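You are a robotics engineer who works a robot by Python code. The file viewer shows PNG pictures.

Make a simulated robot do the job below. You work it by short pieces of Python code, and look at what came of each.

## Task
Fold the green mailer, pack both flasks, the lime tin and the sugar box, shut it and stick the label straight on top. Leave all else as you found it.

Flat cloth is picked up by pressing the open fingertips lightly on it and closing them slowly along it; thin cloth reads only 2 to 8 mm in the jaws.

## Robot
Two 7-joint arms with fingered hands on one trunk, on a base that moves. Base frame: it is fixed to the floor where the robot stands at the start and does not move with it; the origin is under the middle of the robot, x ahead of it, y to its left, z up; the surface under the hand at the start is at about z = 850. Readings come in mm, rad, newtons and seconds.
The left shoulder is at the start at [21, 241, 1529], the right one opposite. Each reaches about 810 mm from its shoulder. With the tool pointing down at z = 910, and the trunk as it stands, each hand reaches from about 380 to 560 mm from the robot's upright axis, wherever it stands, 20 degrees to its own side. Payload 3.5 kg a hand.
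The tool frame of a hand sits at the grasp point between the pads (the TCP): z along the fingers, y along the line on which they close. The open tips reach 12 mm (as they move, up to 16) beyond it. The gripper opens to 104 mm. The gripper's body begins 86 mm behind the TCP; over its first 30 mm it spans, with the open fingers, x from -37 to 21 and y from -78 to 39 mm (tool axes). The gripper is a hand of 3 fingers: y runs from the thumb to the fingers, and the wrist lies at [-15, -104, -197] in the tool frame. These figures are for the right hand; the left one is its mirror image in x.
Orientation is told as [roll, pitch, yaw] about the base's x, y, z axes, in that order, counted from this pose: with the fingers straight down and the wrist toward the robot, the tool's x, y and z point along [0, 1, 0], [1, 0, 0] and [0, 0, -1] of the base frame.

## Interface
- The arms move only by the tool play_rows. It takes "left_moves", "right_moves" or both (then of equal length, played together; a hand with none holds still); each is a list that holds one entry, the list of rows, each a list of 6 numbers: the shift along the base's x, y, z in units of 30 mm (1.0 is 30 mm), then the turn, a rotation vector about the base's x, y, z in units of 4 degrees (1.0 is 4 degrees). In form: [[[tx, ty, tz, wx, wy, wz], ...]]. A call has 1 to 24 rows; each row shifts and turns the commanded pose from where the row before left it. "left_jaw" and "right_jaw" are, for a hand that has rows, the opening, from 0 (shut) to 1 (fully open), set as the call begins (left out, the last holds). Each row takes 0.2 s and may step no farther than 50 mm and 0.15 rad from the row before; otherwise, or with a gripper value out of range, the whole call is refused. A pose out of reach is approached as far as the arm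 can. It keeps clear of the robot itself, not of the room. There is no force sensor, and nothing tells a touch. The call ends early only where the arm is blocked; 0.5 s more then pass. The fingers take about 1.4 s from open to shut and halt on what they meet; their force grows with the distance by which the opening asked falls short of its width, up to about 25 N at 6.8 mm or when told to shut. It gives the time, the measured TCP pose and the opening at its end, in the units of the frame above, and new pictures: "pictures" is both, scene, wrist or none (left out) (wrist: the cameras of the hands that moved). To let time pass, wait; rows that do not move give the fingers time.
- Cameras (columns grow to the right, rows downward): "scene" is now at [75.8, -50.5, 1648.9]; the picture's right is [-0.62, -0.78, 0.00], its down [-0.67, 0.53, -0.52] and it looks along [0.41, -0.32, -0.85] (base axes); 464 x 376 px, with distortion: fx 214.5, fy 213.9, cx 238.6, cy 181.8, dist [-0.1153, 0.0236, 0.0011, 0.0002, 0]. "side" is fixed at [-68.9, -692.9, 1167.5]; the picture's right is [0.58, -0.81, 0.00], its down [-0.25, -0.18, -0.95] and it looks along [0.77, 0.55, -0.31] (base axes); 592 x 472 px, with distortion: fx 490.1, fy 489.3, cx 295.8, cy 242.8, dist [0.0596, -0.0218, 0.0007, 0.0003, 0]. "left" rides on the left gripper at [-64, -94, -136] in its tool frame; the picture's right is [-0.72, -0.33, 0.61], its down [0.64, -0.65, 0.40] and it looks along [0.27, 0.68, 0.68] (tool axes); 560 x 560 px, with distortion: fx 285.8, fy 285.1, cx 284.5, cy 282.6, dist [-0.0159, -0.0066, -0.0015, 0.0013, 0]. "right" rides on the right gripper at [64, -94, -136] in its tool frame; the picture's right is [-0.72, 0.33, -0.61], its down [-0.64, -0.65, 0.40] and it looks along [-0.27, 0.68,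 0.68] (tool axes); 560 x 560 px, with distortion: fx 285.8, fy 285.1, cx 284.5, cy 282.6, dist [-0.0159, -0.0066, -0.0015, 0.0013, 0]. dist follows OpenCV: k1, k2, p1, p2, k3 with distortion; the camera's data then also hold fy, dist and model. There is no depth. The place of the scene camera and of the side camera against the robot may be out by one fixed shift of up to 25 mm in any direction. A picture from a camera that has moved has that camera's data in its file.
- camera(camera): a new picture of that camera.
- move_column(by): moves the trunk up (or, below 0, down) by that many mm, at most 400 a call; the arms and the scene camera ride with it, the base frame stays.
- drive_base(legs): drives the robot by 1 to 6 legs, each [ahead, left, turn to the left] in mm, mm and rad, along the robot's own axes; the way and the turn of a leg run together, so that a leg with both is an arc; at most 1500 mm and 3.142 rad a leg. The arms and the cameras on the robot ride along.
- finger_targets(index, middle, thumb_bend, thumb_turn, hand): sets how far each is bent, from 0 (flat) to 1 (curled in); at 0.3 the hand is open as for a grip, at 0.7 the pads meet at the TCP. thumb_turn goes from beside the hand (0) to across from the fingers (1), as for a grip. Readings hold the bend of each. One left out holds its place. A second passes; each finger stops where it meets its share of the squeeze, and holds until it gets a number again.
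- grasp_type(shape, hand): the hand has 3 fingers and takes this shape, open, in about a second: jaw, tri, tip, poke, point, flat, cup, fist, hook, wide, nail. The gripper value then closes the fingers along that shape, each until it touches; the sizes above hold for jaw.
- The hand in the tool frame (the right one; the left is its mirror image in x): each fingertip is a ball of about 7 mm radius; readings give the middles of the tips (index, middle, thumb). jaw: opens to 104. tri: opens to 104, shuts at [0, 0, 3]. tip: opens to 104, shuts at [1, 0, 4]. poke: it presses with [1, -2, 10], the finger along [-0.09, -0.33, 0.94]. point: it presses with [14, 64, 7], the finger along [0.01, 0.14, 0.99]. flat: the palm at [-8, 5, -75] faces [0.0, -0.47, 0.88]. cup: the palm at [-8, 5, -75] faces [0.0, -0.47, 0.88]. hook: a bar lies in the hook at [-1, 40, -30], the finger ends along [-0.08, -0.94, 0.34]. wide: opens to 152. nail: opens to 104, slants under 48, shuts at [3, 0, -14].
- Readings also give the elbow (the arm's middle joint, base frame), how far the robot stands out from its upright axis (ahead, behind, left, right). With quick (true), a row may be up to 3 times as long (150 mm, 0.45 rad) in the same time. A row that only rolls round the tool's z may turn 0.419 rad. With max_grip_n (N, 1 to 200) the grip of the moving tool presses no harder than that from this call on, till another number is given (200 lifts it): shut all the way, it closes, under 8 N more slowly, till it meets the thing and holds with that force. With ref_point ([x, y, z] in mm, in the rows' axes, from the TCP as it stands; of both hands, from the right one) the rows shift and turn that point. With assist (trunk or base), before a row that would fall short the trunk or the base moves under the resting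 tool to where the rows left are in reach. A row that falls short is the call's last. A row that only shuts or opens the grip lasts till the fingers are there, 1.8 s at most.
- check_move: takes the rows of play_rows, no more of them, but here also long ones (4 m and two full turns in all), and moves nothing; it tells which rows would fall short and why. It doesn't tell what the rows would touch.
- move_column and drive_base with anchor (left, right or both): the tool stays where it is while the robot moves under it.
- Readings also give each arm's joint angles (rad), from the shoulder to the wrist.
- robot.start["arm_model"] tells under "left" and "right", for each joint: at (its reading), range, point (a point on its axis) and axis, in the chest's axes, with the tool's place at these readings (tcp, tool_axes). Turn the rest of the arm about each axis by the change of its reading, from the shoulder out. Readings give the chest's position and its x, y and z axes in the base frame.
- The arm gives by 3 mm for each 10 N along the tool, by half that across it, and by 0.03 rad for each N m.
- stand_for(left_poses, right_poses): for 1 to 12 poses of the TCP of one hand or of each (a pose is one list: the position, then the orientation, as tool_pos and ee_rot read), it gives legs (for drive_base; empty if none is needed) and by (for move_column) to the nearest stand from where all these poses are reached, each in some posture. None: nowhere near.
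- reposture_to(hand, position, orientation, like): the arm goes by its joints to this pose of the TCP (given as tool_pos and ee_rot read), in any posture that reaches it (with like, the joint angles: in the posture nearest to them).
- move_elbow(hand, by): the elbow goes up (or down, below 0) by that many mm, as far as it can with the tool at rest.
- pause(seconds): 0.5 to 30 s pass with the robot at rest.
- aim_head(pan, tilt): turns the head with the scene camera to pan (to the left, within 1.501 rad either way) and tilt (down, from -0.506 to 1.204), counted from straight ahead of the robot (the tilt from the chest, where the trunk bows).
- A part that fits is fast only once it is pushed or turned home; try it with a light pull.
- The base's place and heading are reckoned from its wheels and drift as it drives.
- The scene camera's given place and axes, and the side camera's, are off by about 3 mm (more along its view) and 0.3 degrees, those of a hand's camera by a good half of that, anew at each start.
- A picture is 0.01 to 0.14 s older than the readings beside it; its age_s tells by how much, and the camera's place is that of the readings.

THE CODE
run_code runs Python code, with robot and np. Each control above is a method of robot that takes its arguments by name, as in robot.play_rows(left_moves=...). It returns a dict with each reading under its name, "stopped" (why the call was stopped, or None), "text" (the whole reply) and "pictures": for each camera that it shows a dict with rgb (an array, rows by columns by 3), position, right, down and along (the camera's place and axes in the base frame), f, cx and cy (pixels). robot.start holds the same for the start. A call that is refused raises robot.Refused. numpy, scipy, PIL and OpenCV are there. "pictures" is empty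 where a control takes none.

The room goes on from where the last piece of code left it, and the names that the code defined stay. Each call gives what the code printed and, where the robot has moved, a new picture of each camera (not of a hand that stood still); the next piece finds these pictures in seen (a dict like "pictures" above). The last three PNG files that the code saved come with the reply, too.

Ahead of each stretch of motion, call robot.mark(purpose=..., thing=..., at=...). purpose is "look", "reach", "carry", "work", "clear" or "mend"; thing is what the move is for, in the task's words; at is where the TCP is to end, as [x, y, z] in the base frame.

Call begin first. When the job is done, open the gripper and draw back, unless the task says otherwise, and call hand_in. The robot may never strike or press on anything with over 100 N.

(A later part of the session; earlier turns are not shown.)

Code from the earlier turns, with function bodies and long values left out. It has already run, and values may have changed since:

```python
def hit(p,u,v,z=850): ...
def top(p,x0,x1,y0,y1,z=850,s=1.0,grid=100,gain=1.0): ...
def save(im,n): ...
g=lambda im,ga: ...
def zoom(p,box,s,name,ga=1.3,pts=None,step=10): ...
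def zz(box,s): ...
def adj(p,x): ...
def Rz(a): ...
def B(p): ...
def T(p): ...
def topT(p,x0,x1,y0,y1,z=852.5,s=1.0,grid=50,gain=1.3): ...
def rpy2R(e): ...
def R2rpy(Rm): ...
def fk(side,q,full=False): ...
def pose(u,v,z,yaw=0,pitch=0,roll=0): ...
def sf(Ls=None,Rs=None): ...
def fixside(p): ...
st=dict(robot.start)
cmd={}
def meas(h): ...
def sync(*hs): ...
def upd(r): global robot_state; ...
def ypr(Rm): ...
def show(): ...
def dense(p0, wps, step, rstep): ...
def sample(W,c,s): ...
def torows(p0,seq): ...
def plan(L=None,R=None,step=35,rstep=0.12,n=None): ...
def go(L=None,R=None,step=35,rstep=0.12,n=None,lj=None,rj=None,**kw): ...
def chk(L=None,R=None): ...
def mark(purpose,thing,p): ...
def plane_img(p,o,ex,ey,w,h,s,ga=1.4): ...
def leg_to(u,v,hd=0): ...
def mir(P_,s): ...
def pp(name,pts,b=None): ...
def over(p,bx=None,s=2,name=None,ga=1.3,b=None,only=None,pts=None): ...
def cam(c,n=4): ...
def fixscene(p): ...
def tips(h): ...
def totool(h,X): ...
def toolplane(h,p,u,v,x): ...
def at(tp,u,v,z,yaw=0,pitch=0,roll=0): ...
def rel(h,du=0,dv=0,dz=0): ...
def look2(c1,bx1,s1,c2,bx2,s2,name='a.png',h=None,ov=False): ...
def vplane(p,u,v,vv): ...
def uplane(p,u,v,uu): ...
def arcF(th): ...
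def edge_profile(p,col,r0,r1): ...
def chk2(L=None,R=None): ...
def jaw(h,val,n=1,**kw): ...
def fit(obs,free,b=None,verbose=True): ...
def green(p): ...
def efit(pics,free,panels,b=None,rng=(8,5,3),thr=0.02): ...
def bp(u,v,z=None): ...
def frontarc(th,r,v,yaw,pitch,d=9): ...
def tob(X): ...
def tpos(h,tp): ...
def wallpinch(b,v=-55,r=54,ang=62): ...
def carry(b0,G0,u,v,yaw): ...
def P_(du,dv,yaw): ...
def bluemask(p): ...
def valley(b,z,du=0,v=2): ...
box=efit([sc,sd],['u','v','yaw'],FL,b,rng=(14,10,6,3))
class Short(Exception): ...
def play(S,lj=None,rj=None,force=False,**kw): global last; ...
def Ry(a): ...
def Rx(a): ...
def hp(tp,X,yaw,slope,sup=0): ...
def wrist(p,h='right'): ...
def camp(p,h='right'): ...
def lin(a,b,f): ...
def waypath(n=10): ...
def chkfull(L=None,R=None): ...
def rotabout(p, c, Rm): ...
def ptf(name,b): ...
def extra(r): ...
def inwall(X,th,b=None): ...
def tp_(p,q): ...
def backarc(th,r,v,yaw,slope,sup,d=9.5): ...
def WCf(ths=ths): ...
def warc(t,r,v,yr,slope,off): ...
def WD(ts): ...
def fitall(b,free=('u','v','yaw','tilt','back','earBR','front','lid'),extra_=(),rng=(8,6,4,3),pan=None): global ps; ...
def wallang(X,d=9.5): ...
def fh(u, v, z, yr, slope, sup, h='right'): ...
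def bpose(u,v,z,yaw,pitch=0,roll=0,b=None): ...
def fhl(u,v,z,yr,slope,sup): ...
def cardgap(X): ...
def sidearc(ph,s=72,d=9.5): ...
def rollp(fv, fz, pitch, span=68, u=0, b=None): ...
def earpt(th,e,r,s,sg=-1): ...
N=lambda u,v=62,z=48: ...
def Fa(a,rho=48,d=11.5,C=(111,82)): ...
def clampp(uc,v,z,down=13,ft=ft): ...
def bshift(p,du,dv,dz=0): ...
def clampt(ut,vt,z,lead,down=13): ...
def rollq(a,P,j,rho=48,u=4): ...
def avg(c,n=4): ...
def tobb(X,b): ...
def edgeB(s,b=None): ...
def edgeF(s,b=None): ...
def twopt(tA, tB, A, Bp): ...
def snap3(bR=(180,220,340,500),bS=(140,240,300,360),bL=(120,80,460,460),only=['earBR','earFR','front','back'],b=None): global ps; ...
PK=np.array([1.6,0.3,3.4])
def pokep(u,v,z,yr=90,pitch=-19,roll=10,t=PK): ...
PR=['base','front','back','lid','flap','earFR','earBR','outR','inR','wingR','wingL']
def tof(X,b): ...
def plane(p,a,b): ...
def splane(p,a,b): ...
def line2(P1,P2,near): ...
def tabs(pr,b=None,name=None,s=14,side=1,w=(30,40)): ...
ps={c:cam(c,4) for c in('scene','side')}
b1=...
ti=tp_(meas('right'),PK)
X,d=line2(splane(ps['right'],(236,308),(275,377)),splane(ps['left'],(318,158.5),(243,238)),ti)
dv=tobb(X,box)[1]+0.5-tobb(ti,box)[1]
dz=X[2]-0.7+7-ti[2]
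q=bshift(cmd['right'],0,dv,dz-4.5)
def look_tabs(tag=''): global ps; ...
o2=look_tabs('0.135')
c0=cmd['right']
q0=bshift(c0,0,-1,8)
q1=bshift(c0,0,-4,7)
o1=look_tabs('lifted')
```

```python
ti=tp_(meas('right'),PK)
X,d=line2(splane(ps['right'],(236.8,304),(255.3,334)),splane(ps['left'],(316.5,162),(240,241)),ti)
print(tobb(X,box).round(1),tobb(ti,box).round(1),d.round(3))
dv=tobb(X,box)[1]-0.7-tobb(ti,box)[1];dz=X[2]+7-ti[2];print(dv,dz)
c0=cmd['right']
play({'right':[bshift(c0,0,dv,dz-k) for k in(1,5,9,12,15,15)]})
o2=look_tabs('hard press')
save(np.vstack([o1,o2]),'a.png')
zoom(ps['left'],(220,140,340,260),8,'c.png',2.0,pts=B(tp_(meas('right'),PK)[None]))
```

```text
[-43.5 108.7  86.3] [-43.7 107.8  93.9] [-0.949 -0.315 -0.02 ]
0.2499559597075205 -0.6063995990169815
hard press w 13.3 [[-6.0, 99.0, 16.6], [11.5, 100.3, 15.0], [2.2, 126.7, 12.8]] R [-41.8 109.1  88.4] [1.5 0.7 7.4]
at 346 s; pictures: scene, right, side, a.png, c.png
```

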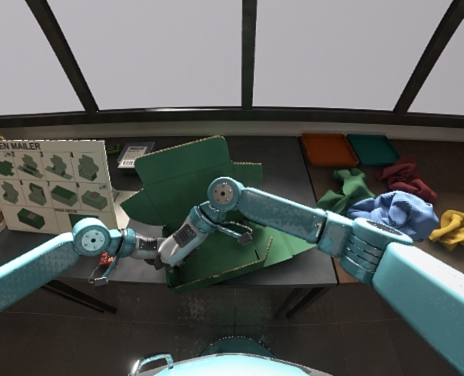

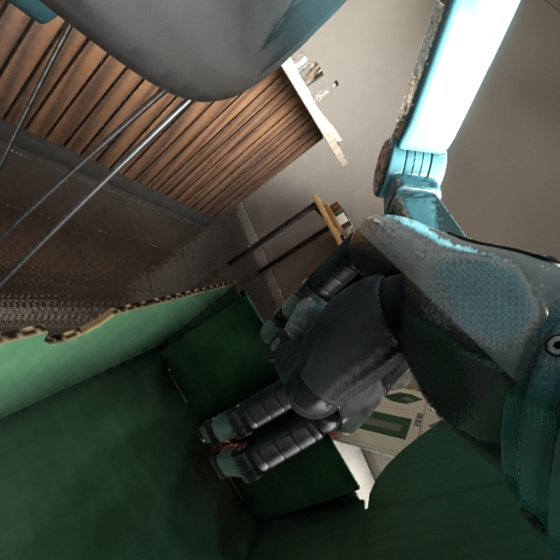

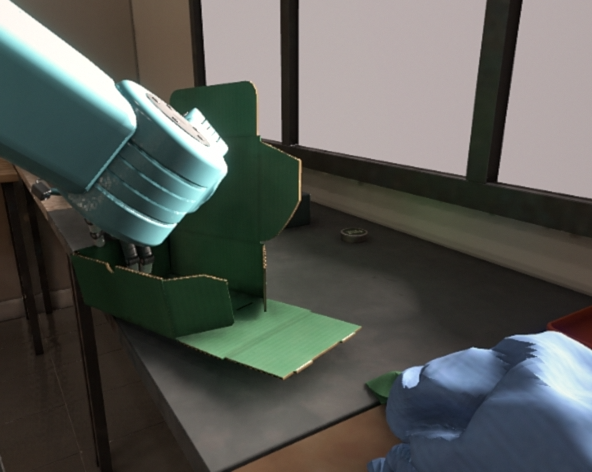

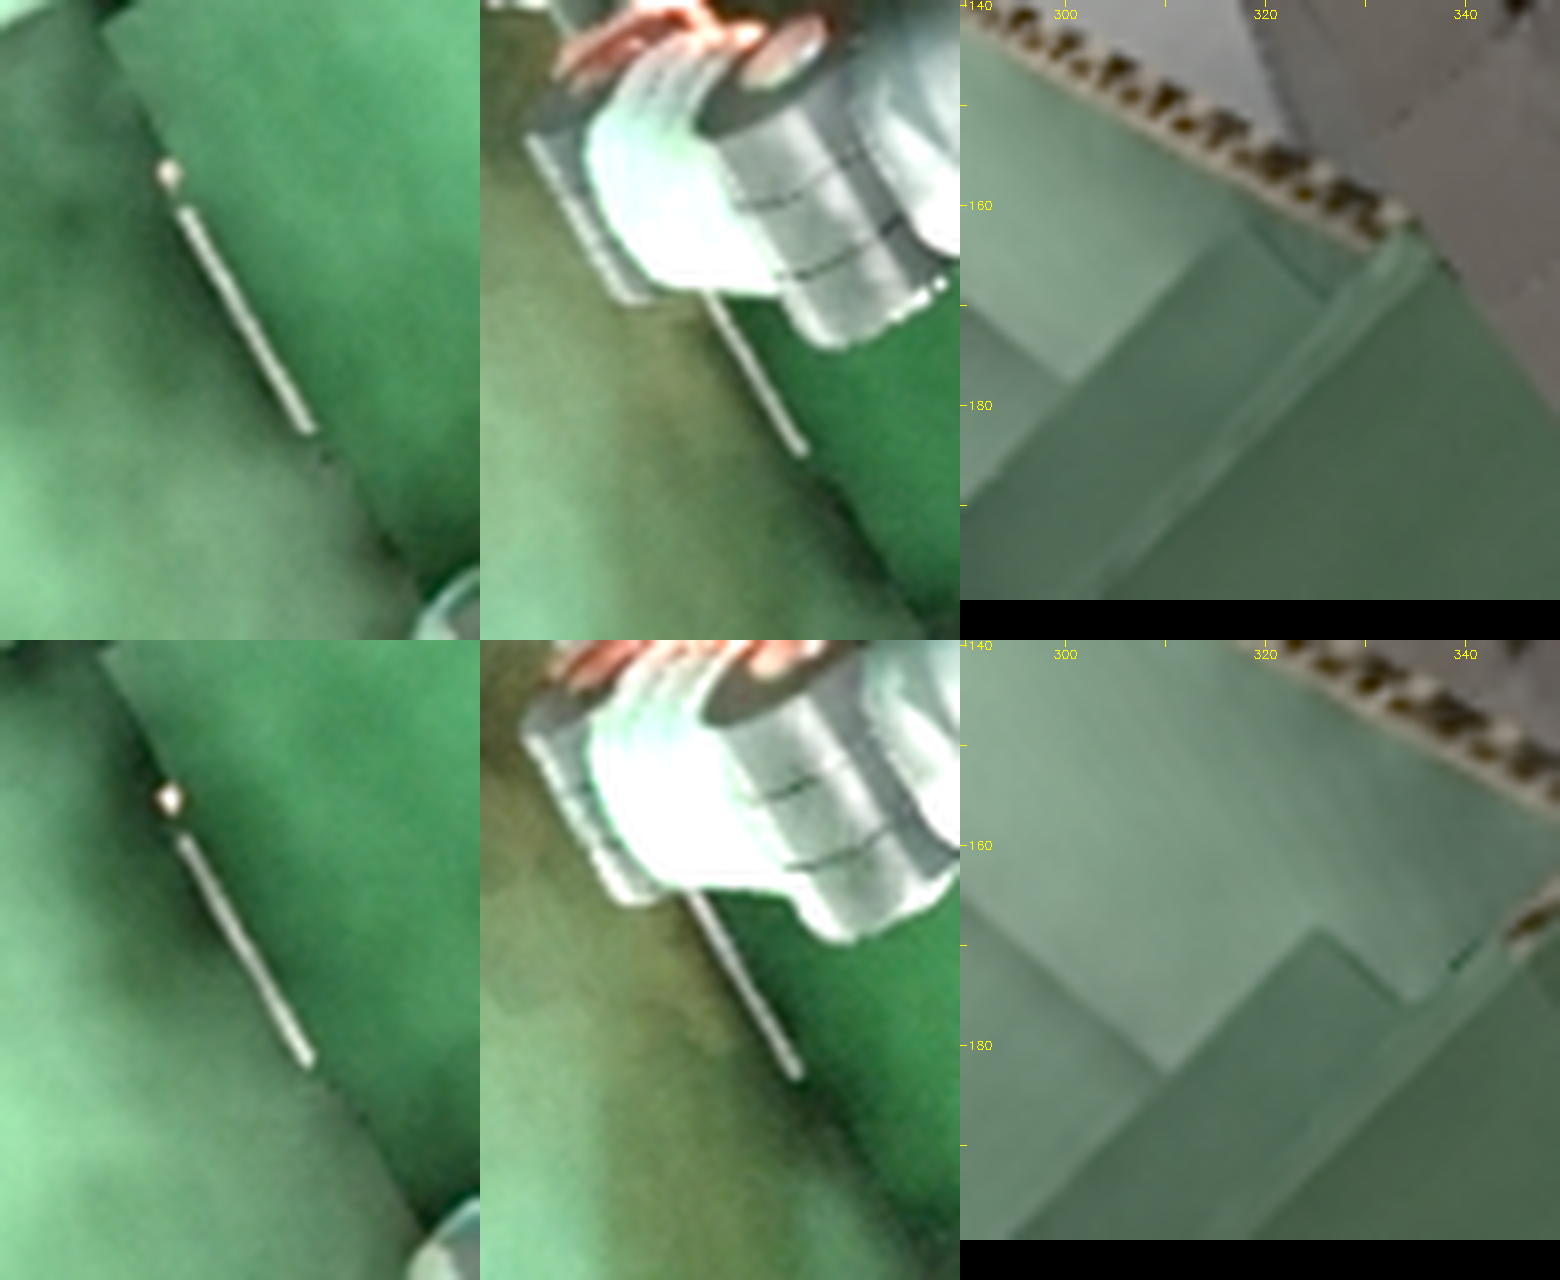

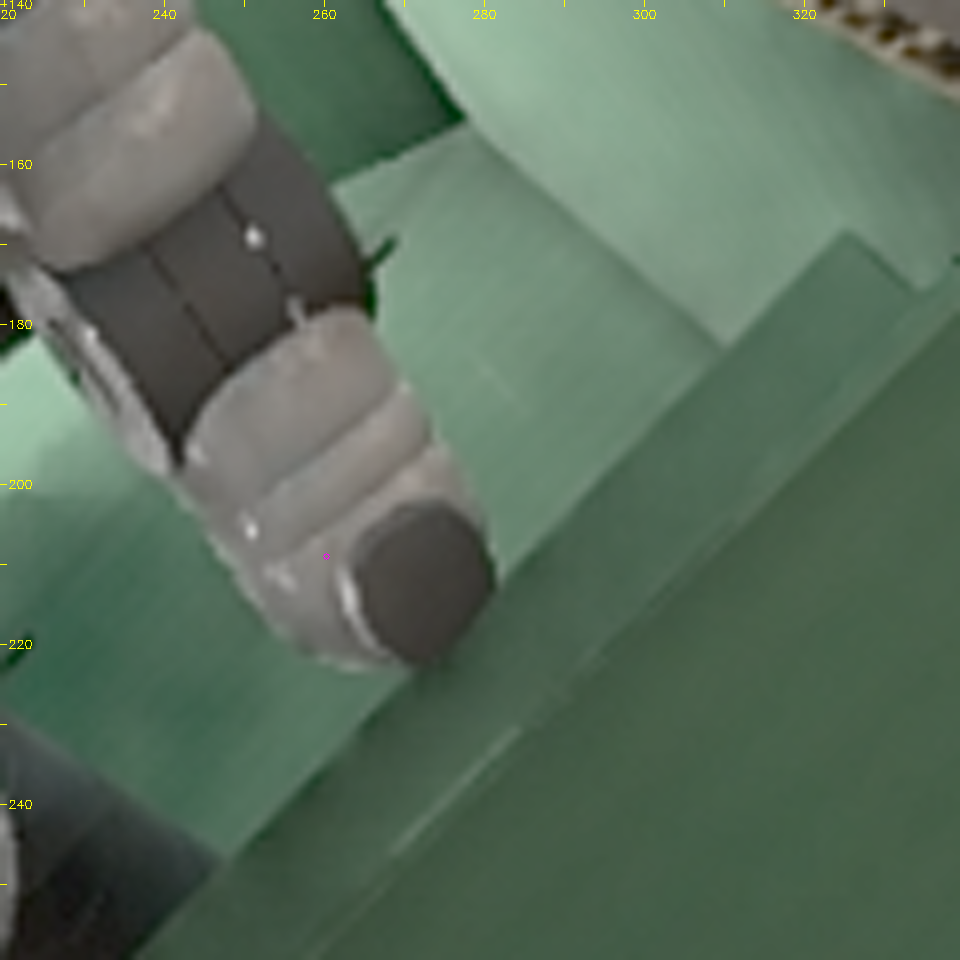

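```python
ps={c:cam(c,4) for c in('scene','side')}
for c in ('left','right'): ps[c]=cam(c,6)
b0=dict(box,roll=-4,z=859,front=83,back=83)
b1=efit([ps['scene'],ps['side']],['u','v','yaw','roll','z','back','lid','front'],PR,b0,rng=(12,8,6,4,3,2))
b1=efit([ps['scene'],ps['side'],ps['right'],ps['left']],['u','v','yaw','roll','z','back','lid','front','earBR','earFR'],PR,b1,rng=(5,4,3,2))
over(ps['side'],(60,60,400,420),3,'c.png',b=b1)
zoom(ps['right'],(120,260,380,540),4,'a.png',2.2)
zoom(ps['left'],(200,100,440,420),3,'b.png',2.0)
show()
```

```text
{'u': np.float64(-148.5), 'v': np.float64(108.7), 'yaw': np.float64(16.3), 'roll': np.float64(-5.7), 'z': np.float64(859.8), 'back': np.float64(83.5), 'lid': np.float64(0.1), 'front': np.float64(83.7)} n [296, 254] med 0.47
{'u': np.float64(-149.1), 'v': np.float64(109.1), 'yaw': np.float64(16.8), 'roll': np.float64(-5.5), 'z': np.float64(860.2), 'back': np.float64(84.0), 'lid': np.float64(-0.8), 'front': np.float64(83.1), 'earBR': np.float64(44.5), 'earFR': np.float64(56.0)} n [270, 264, 34, 118] med 0.51
left T [-182.4  220.5  868.8] ypr [-76.  -7.   0.] err [-0.6 -0.2 -1.2] 0.3 w 13.3 jaw [0.61, 0.63, 0.69, 1.0] 
    tips [[-184.1, 200.7, 868.1], [-167.8, 207.2, 866.5], [-184.7, 229.6, 864.3]] elbow [-414.  516. 1110.] q [0.375, 0.906, -0.82, 1.888, 1.381, -0.829, -0.831]
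right T [-219.6  199.   943.2] ypr [134.  -19.9 -10.7] err [1.2 1.2 7.4] 1.1 w 0.0 poke [0.69, 0.93, 1.0, 1.0] 
    tips [[-223.5, 202.8, 941.1], [-206.6, 185.6, 987.2], [-218.1, 178.1, 978.6]] elbow [-254. -182. 1107.] q [0.937, 0.068, -1.286, 1.319, 1.772, -1.114, -1.447]
t 345.7 chest [-512.9   52.8 1299.6] out [475.0, 240.0, 542.0, 303.0]
at 346 s; pictures: c.png, a.png, b.png
```

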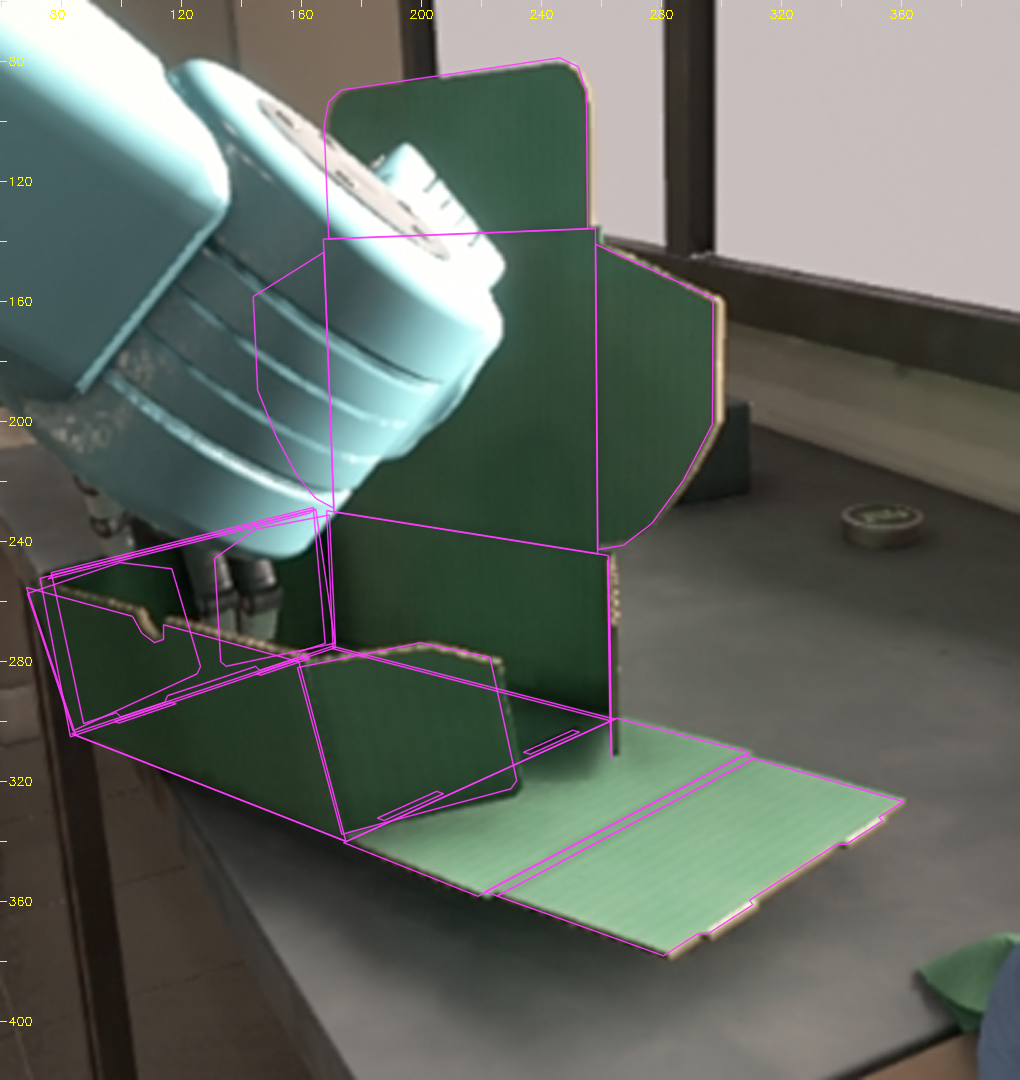

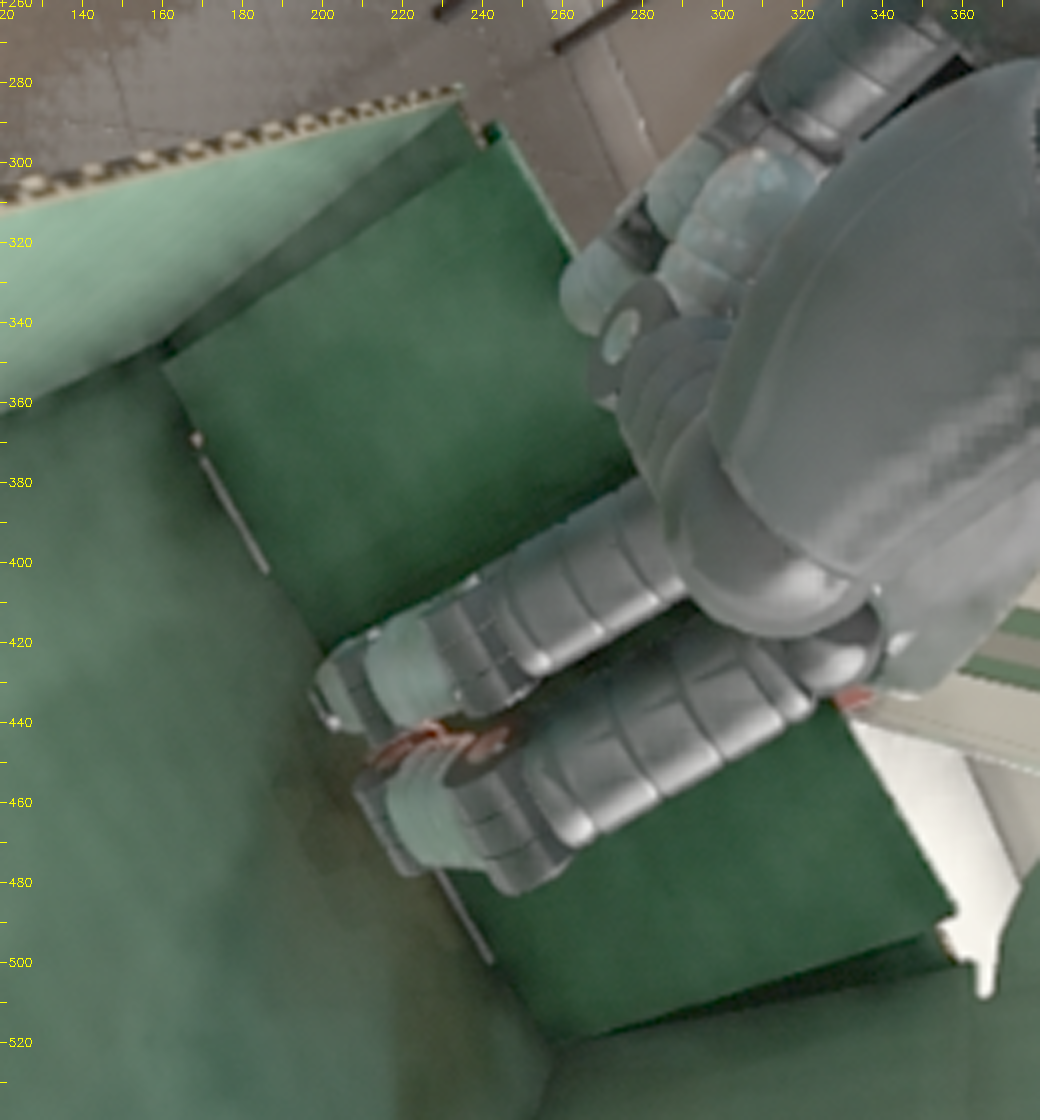

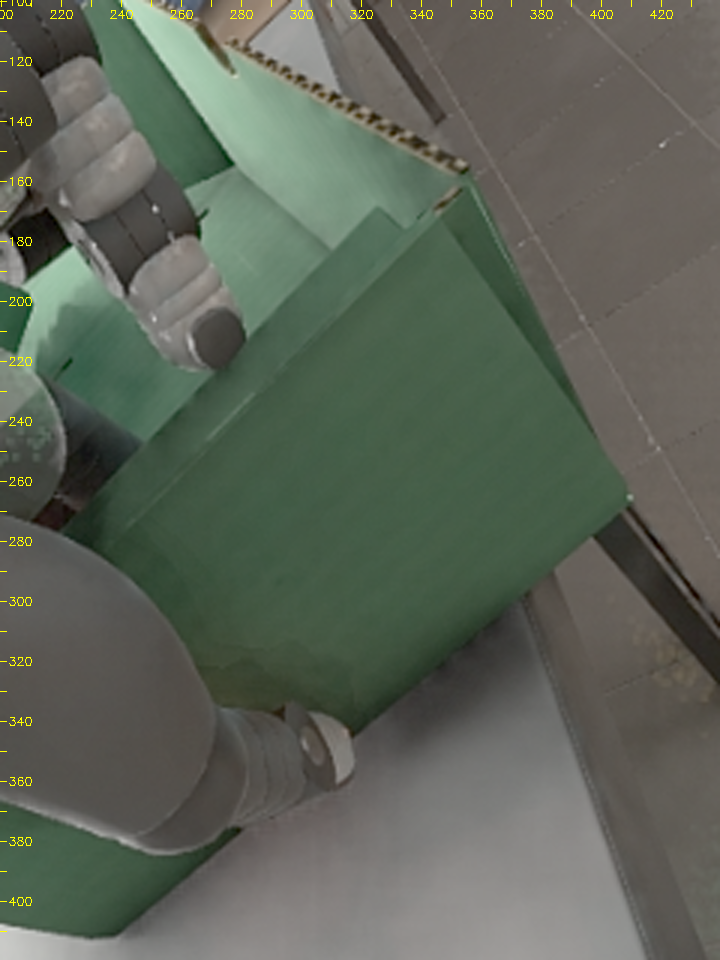

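```python
box0=dict(box)
box.update({k:float(b1[k]) for k in('u','v','yaw','back','front','earBR','earFR','lid','roll','z')})
o1=look_tabs('before')
jaw('left',0.0,n=2,max_grip_n=18)
o2=look_tabs('18N')
save(np.vstack([o1,o2]),'a.png')
zoom(ps['left'],(200,100,440,420),3,'b.png',2.0)
```

```text
before w 13.3 [[-7.0, 97.8, 16.6], [10.5, 99.2, 15.0], [0.9, 125.6, 12.8]] R [-42.9 107.4  88.4] [1.5 0.7 7.4]
18N w 10.6 [[-7.6, 104.7, 16.1], [9.0, 103.6, 15.6], [-1.1, 123.9, 15.1]] R [-43.8 107.   88.3] [0.6 0.4 7.3]
at 347 s; pictures: scene, right, side, a.png, b.png
```

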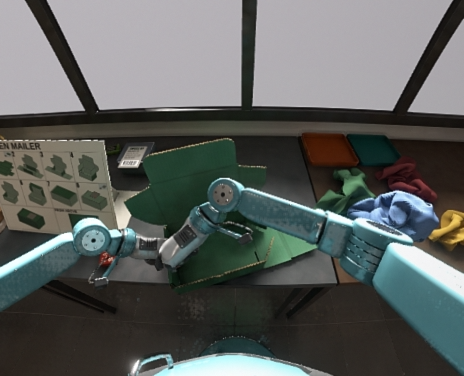

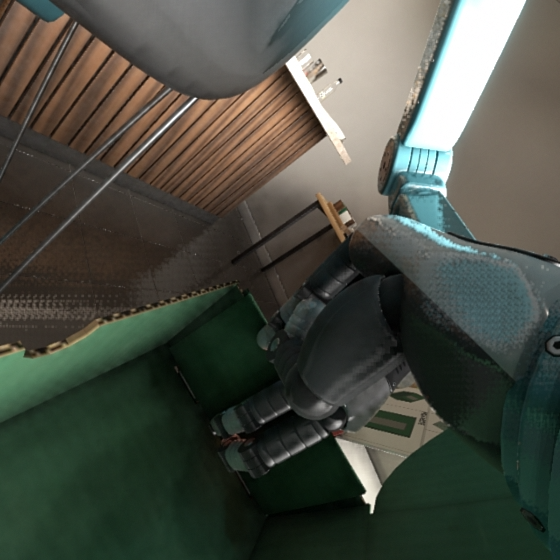

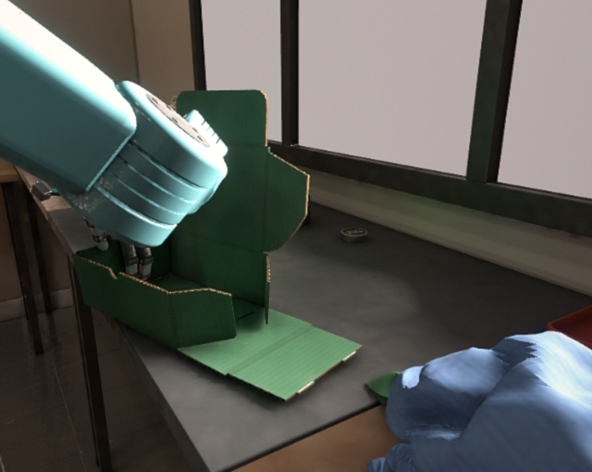

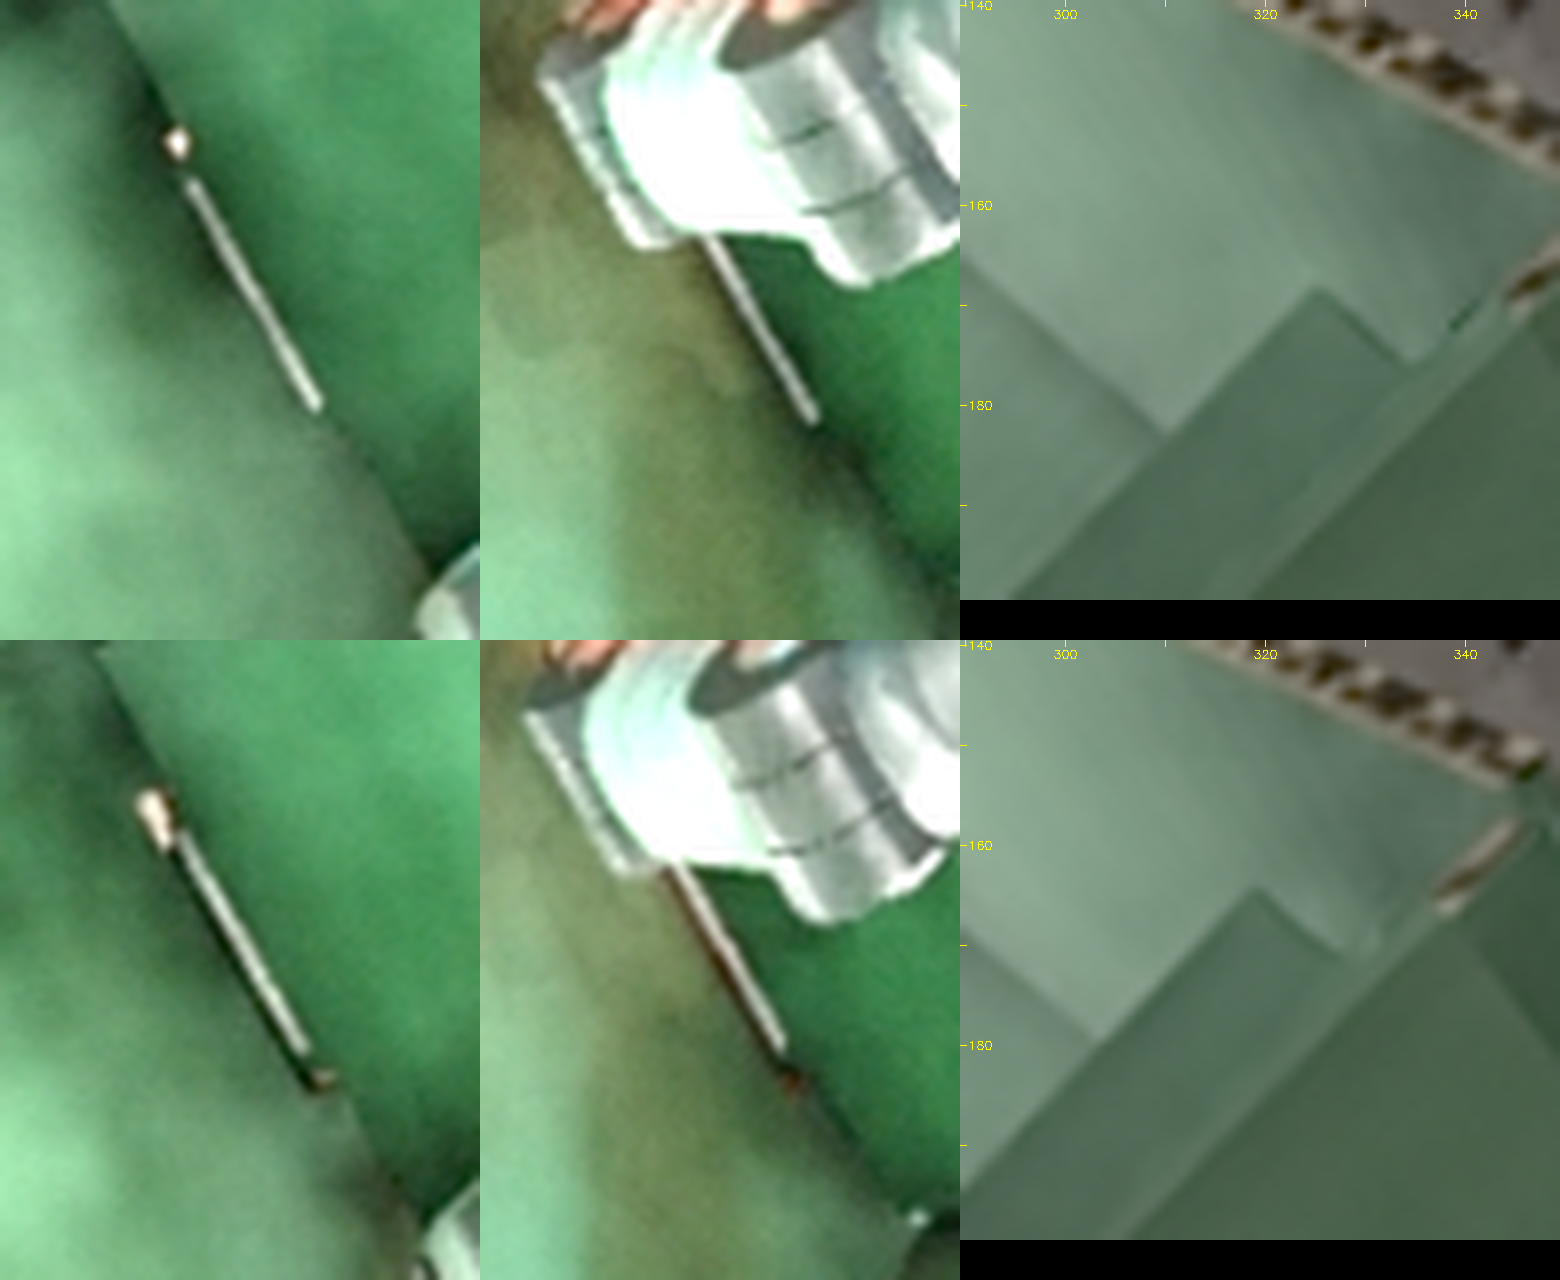

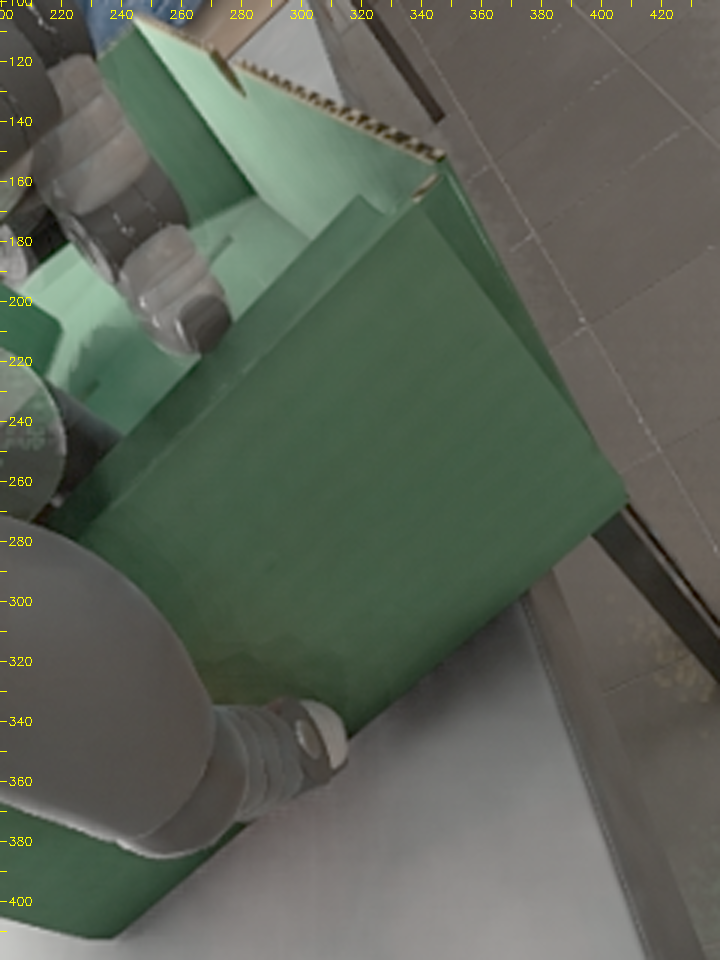

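```python
box.update(roll=0,z=852.5)
hov=bpose(2,-136,851.5+108,0)
mark('mend','green mailer front and back walls',hov)
up=bshift(cmd['right'],0,-14,38)
go(R=[bshift(cmd['right'],0,0,16),up],step=20)
upd(robot.grasp_type(shape='jaw',hand='right'))
midp=bpose(-28,-20,851.5+135,60,-10,-5)
S=plan(R=[midp,hov],rstep=0.14,step=40)
for p in S['right'][::2]: print([tobb(tp_(p,q),box).round().tolist() for q in([6,59,3],[0,-60,2],[0,74,-45])],tobb(wrist(p),box).round())
print(chkfull(R=[midp,hov]))
```

```text
[[-65.0, 129.0, 139.0], [-22.0, 23.0, 104.0], [-66.0, 127.0, 189.0]] [ -3. -80. 279.]
[[-45.0, 103.0, 140.0], [-34.0, -12.0, 109.0], [-45.0, 104.0, 191.0]] [ -37. -109.  289.]
[[-25.0, 73.0, 141.0], [-45.0, -42.0, 115.0], [-23.0, 76.0, 192.0]] [ -69. -127.  300.]
[[-6.0, 38.0, 142.0], [-56.0, -68.0, 122.0], [-1.0, 43.0, 192.0]] [ -95. -137.  310.]
[[15.0, 0.0, 134.0], [-62.0, -89.0, 118.0], [23.0, 4.0, 184.0]] [-109. -144.  309.]
[[34.0, -41.0, 125.0], [-65.0, -107.0, 114.0], [45.0, -40.0, 174.0]] [-114. -149.  308.]
[[50.0, -85.0, 115.0], [-63.0, -122.0, 110.0], [63.0, -87.0, 164.0]] [-112. -150.  306.]
[[61.0, -130.0, 105.0], [-58.0, -136.0, 106.0], [76.0, -136.0, 153.0]] [-102. -151.  305.]
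every row is in reach
at 349 s; pictures: scene, right, side
```

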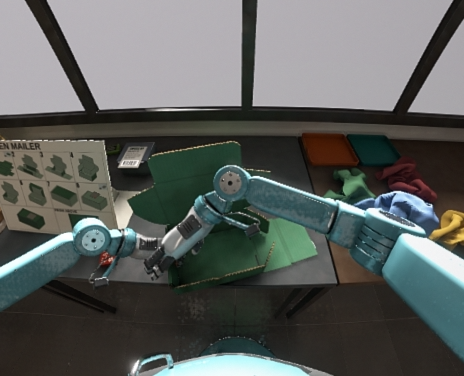

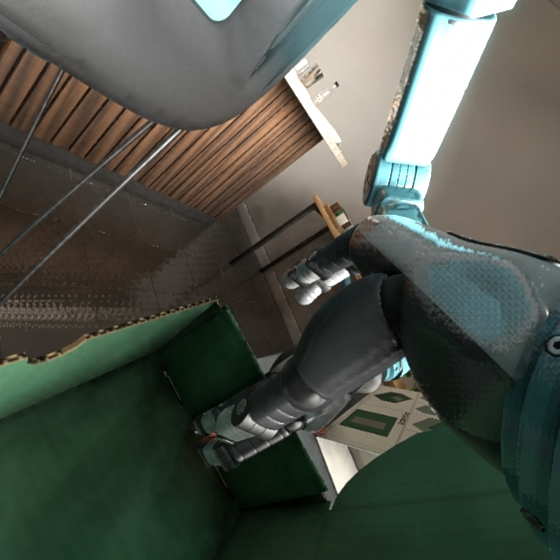

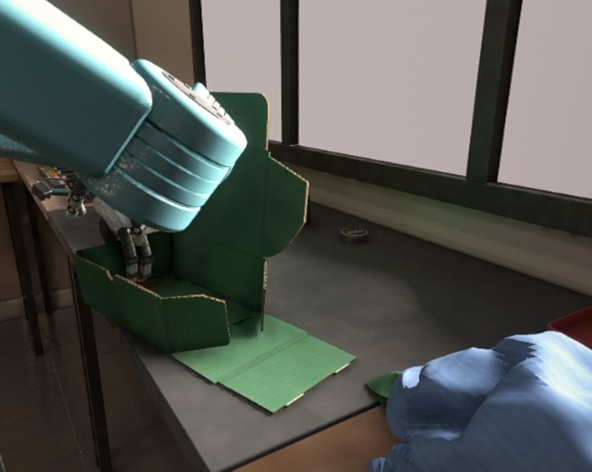

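```python
def refit(free=('u','v','yaw','back','lid','front','earBR','earFR'),pan=None,cams=('scene','side','right','left'),**kw):
    global ps,b1
    ps={c:cam(c,3) for c in cams}
    b0=dict(box,**kw);pan=pan or PR
    f1=[k for k in free if k in('u','v','yaw','back','roll','z','lid')]
    b1=efit([ps[c] for c in cams if c in('scene','side')],f1,pan,b0,rng=(12,8,6,4,3))
    b1=efit([ps[c] for c in cams],list(free),pan,b1,rng=(5,4,3,2))
    box.update({k:float(b1[k]) for k in free});return b1
refit(yaw=14.5)
tabs(cam('right',8),box,'a.png',10)
hov=bpose(2,-136,851.5+108,0)
midp=bpose(-28,-20,851.5+135,60,-10,-5)
go(R=[midp,hov],rstep=0.14,step=40)
refit()
over(ps['right'],(100,220,400,560),3,'b.png',pts=tips('right'))
over(ps['side'],(120,220,360,420),4,'c.png',pts=tips('right'))
show()
```

```text
{'u': np.float64(-152.3), 'v': np.float64(107.5), 'yaw': np.float64(15.0), 'back': np.float64(85.9), 'lid': np.float64(-2.6)} n [342, 256] med 0.52
{'u': np.float64(-152.3), 'v': np.float64(108.8), 'yaw': np.float64(14.9), 'back': np.float64(83.8), 'lid': np.float64(0.2), 'front': np.float64(84.0), 'earBR': np.float64(45.2), 'earFR': np.float64(48.4)} n [300, 246, 42, 144] med 0.51
{'u': np.float64(-152.0), 'v': np.float64(107.9), 'yaw': np.float64(15.3), 'back': np.float64(84.0), 'lid': np.float64(0.2)} n [289, 176] med 0.54
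{'u': np.float64(-151.3), 'v': np.float64(108.8), 'yaw': np.float64(15.4), 'back': np.float64(84.8), 'lid': np.float64(-0.8), 'front': np.float64(83.2), 'earBR': np.float64(42.8), 'earFR': np.float64(47.8)} n [261, 153, 118, 129] med 0.54
left T [-181.8  220.1  868.4] ypr [-76.1  -7.2   0. ] err [-0.  -0.6 -1.6] 0.2 w 9.4 jaw [0.67, 0.67, 0.68, 1.0] 
    tips [[-185.0, 206.7, 867.0], [-168.7, 210.5, 866.5], [-184.2, 227.0, 866.0]] elbow [-413.  517. 1110.] q [0.374, 0.902, -0.822, 1.883, 1.381, -0.827, -0.834]
right T [-115.4  -23.5  958.8] ypr [14.6  0.  -0.1] err [ 0.1 -1.4 -0.7] 0.3 w 98.5 jaw [0.3, 0.3, 0.34, 0.97] 
    tips [[-60.9, -2.5, 955.5], [-55.6, -19.3, 954.6], [-173.1, -39.5, 957.4]] elbow [-315. -312. 1084.] q [0.695, 0.517, -1.047, 2.108, 0.314, -1.515, 0.925]
t 352.6 chest [-512.5   51.9 1300.2] out [498.0, 240.0, 541.0, 438.0]
at 353 s; pictures: scene, right, side, a.png, b.png, c.png
```

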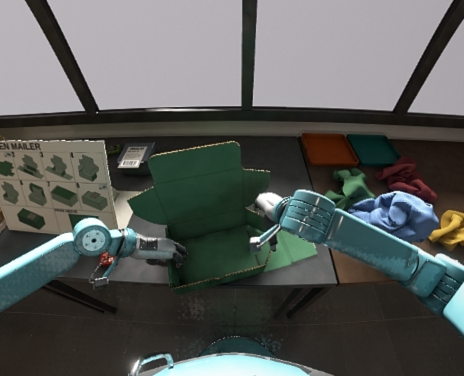

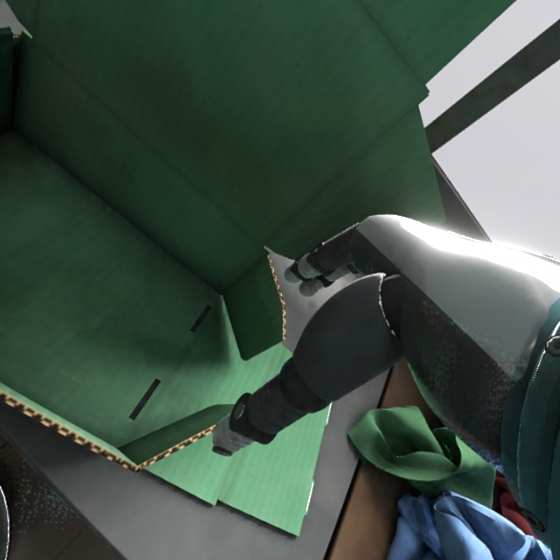

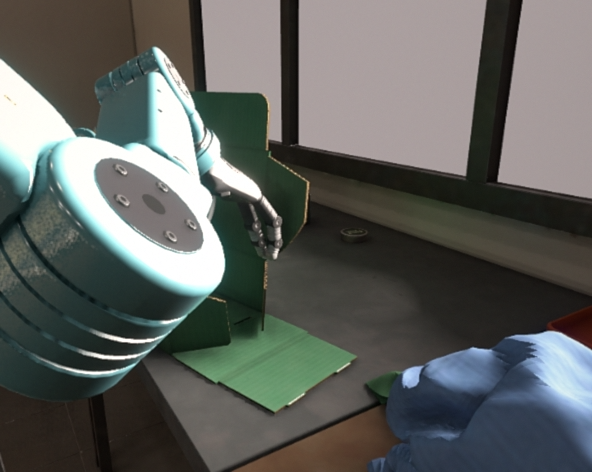

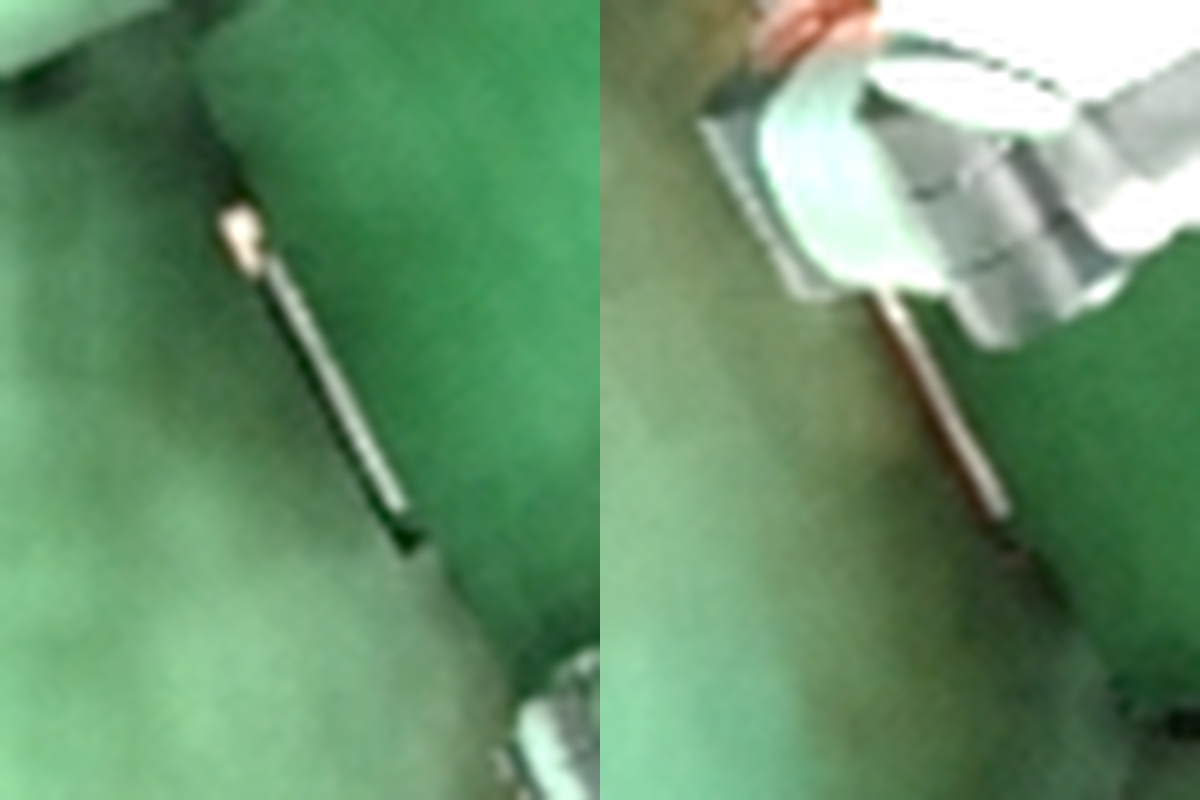

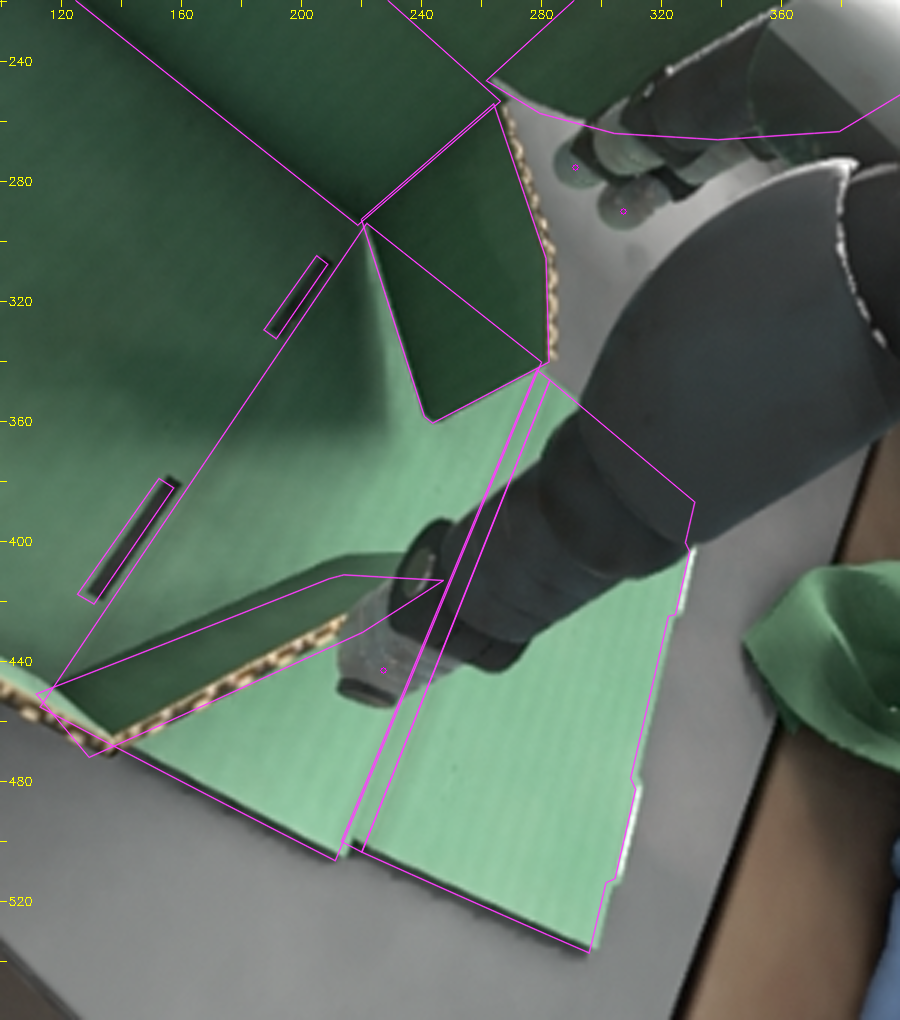

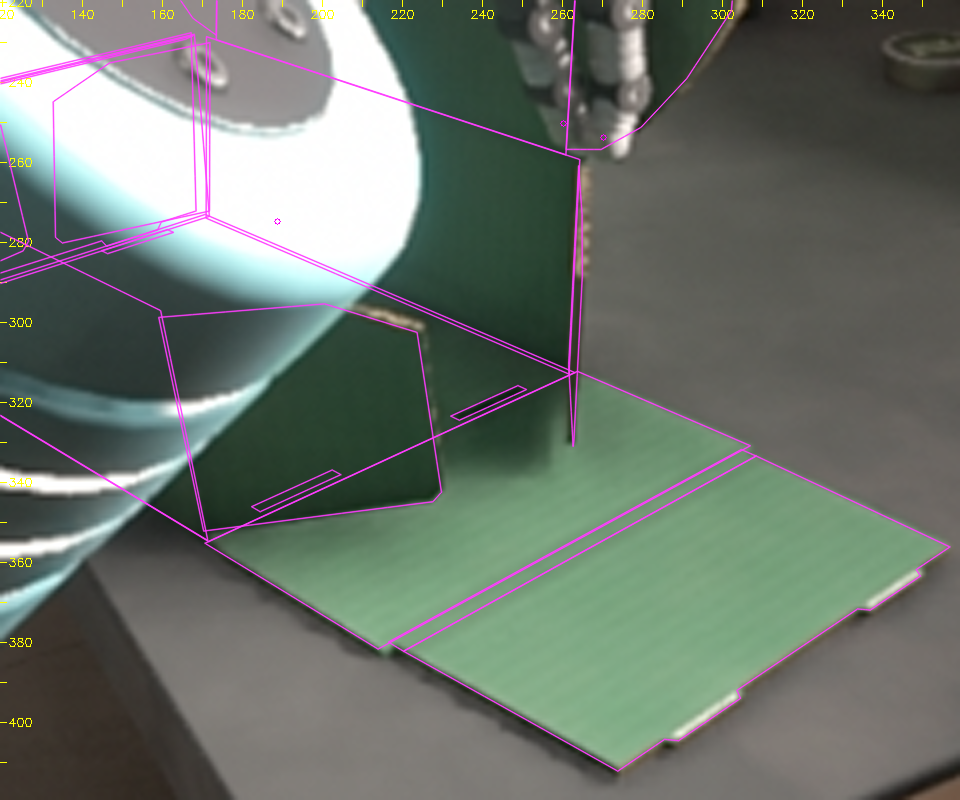

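```python
def hitb(p,u,v,z): return tobb(T(hit(p,u,v,851.5+z)),box)
F=[hitb(ps['right'],*q) for q in((150,460.5,77.2),(212,427.5,78.3))];Bk=[hitb(ps['right'],*q) for q in((272,268,77.2),(281,298,78))]
print(np.round(F,1),np.round(Bk,1))
for s in(20,30,40): print(s,tobb(edgeB(s),box).round(1),tobb(edgeF(s),box).round(1))
def onl(P,u): t=(u-P[0][0])/(P[1][0]-P[0][0]);return P[0]+t*(P[1]-P[0])
eB=(onl(Bk,60.5)+onl([tobb(edgeB(20),box),tobb(edgeB(40),box)],60.5))/2;eF=0.7*onl(F,-56)+0.3*onl([tobb(edgeF(20),box),tobb(edgeF(40),box)],-56)
print(eB.round(1),eF.round(1))
def Tb(q): return np.array([*bp(q[0],q[1]),851.5+q[2]])
tI=np.array([6.2,58,3.]);tT=np.array([0,-59.3,1.8])
P,x,f=twopt(tI,tT,Tb(eB+[0.3,-0.5,7]),Tb(eF+[-0.5,-0.5,7]));print(x.round(1),f.round(1))
pre=(P[0]+[0,0,6],P[1])
mark('mend','green mailer front and back walls',P)
go(R=pre,step=12)
ps={c:cam(c,3) for c in('side','right')}
tt=np.array([tp_(meas('right'),t) for t in(tI,tT)]);print([tobb(t,box).round(1) for t in tt])
pts=np.vstack([tt,np.c_[tt[:,:2],[851.5+78]*2]])
over(ps['right'],(180,240,340,500),4,'b.png',only=['earBR','earFR'],pts=pts)
```

```text
[[ -77.7 -117.    77.2]
 [ -51.3 -137.9   78.3]] [[  77.2 -123.8   77.2]
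 [  57.  -142.7   78. ]]
20 [  70.3 -126.8   77.6] [ -71.2 -125.6   77.6]
30 [  63.5 -134.2   77.7] [ -63.8 -132.4   78.1]
40 [  56.7 -141.5   77.8] [ -56.4 -139.1   78.5]
[  60.5 -138.4   77.8] [ -56.  -135.8   78.2]
[-1.115e+02 -2.620e+01  9.389e+02  1.110e+01 -4.000e-01] [ 0.1  0.  -0.  -0.1 -0.   0. ]
[array([  62.1, -140.8,   88.5]), array([ -55.4, -138.4,   88.9])]
at 354 s; pictures: scene, right, side, b.png
```

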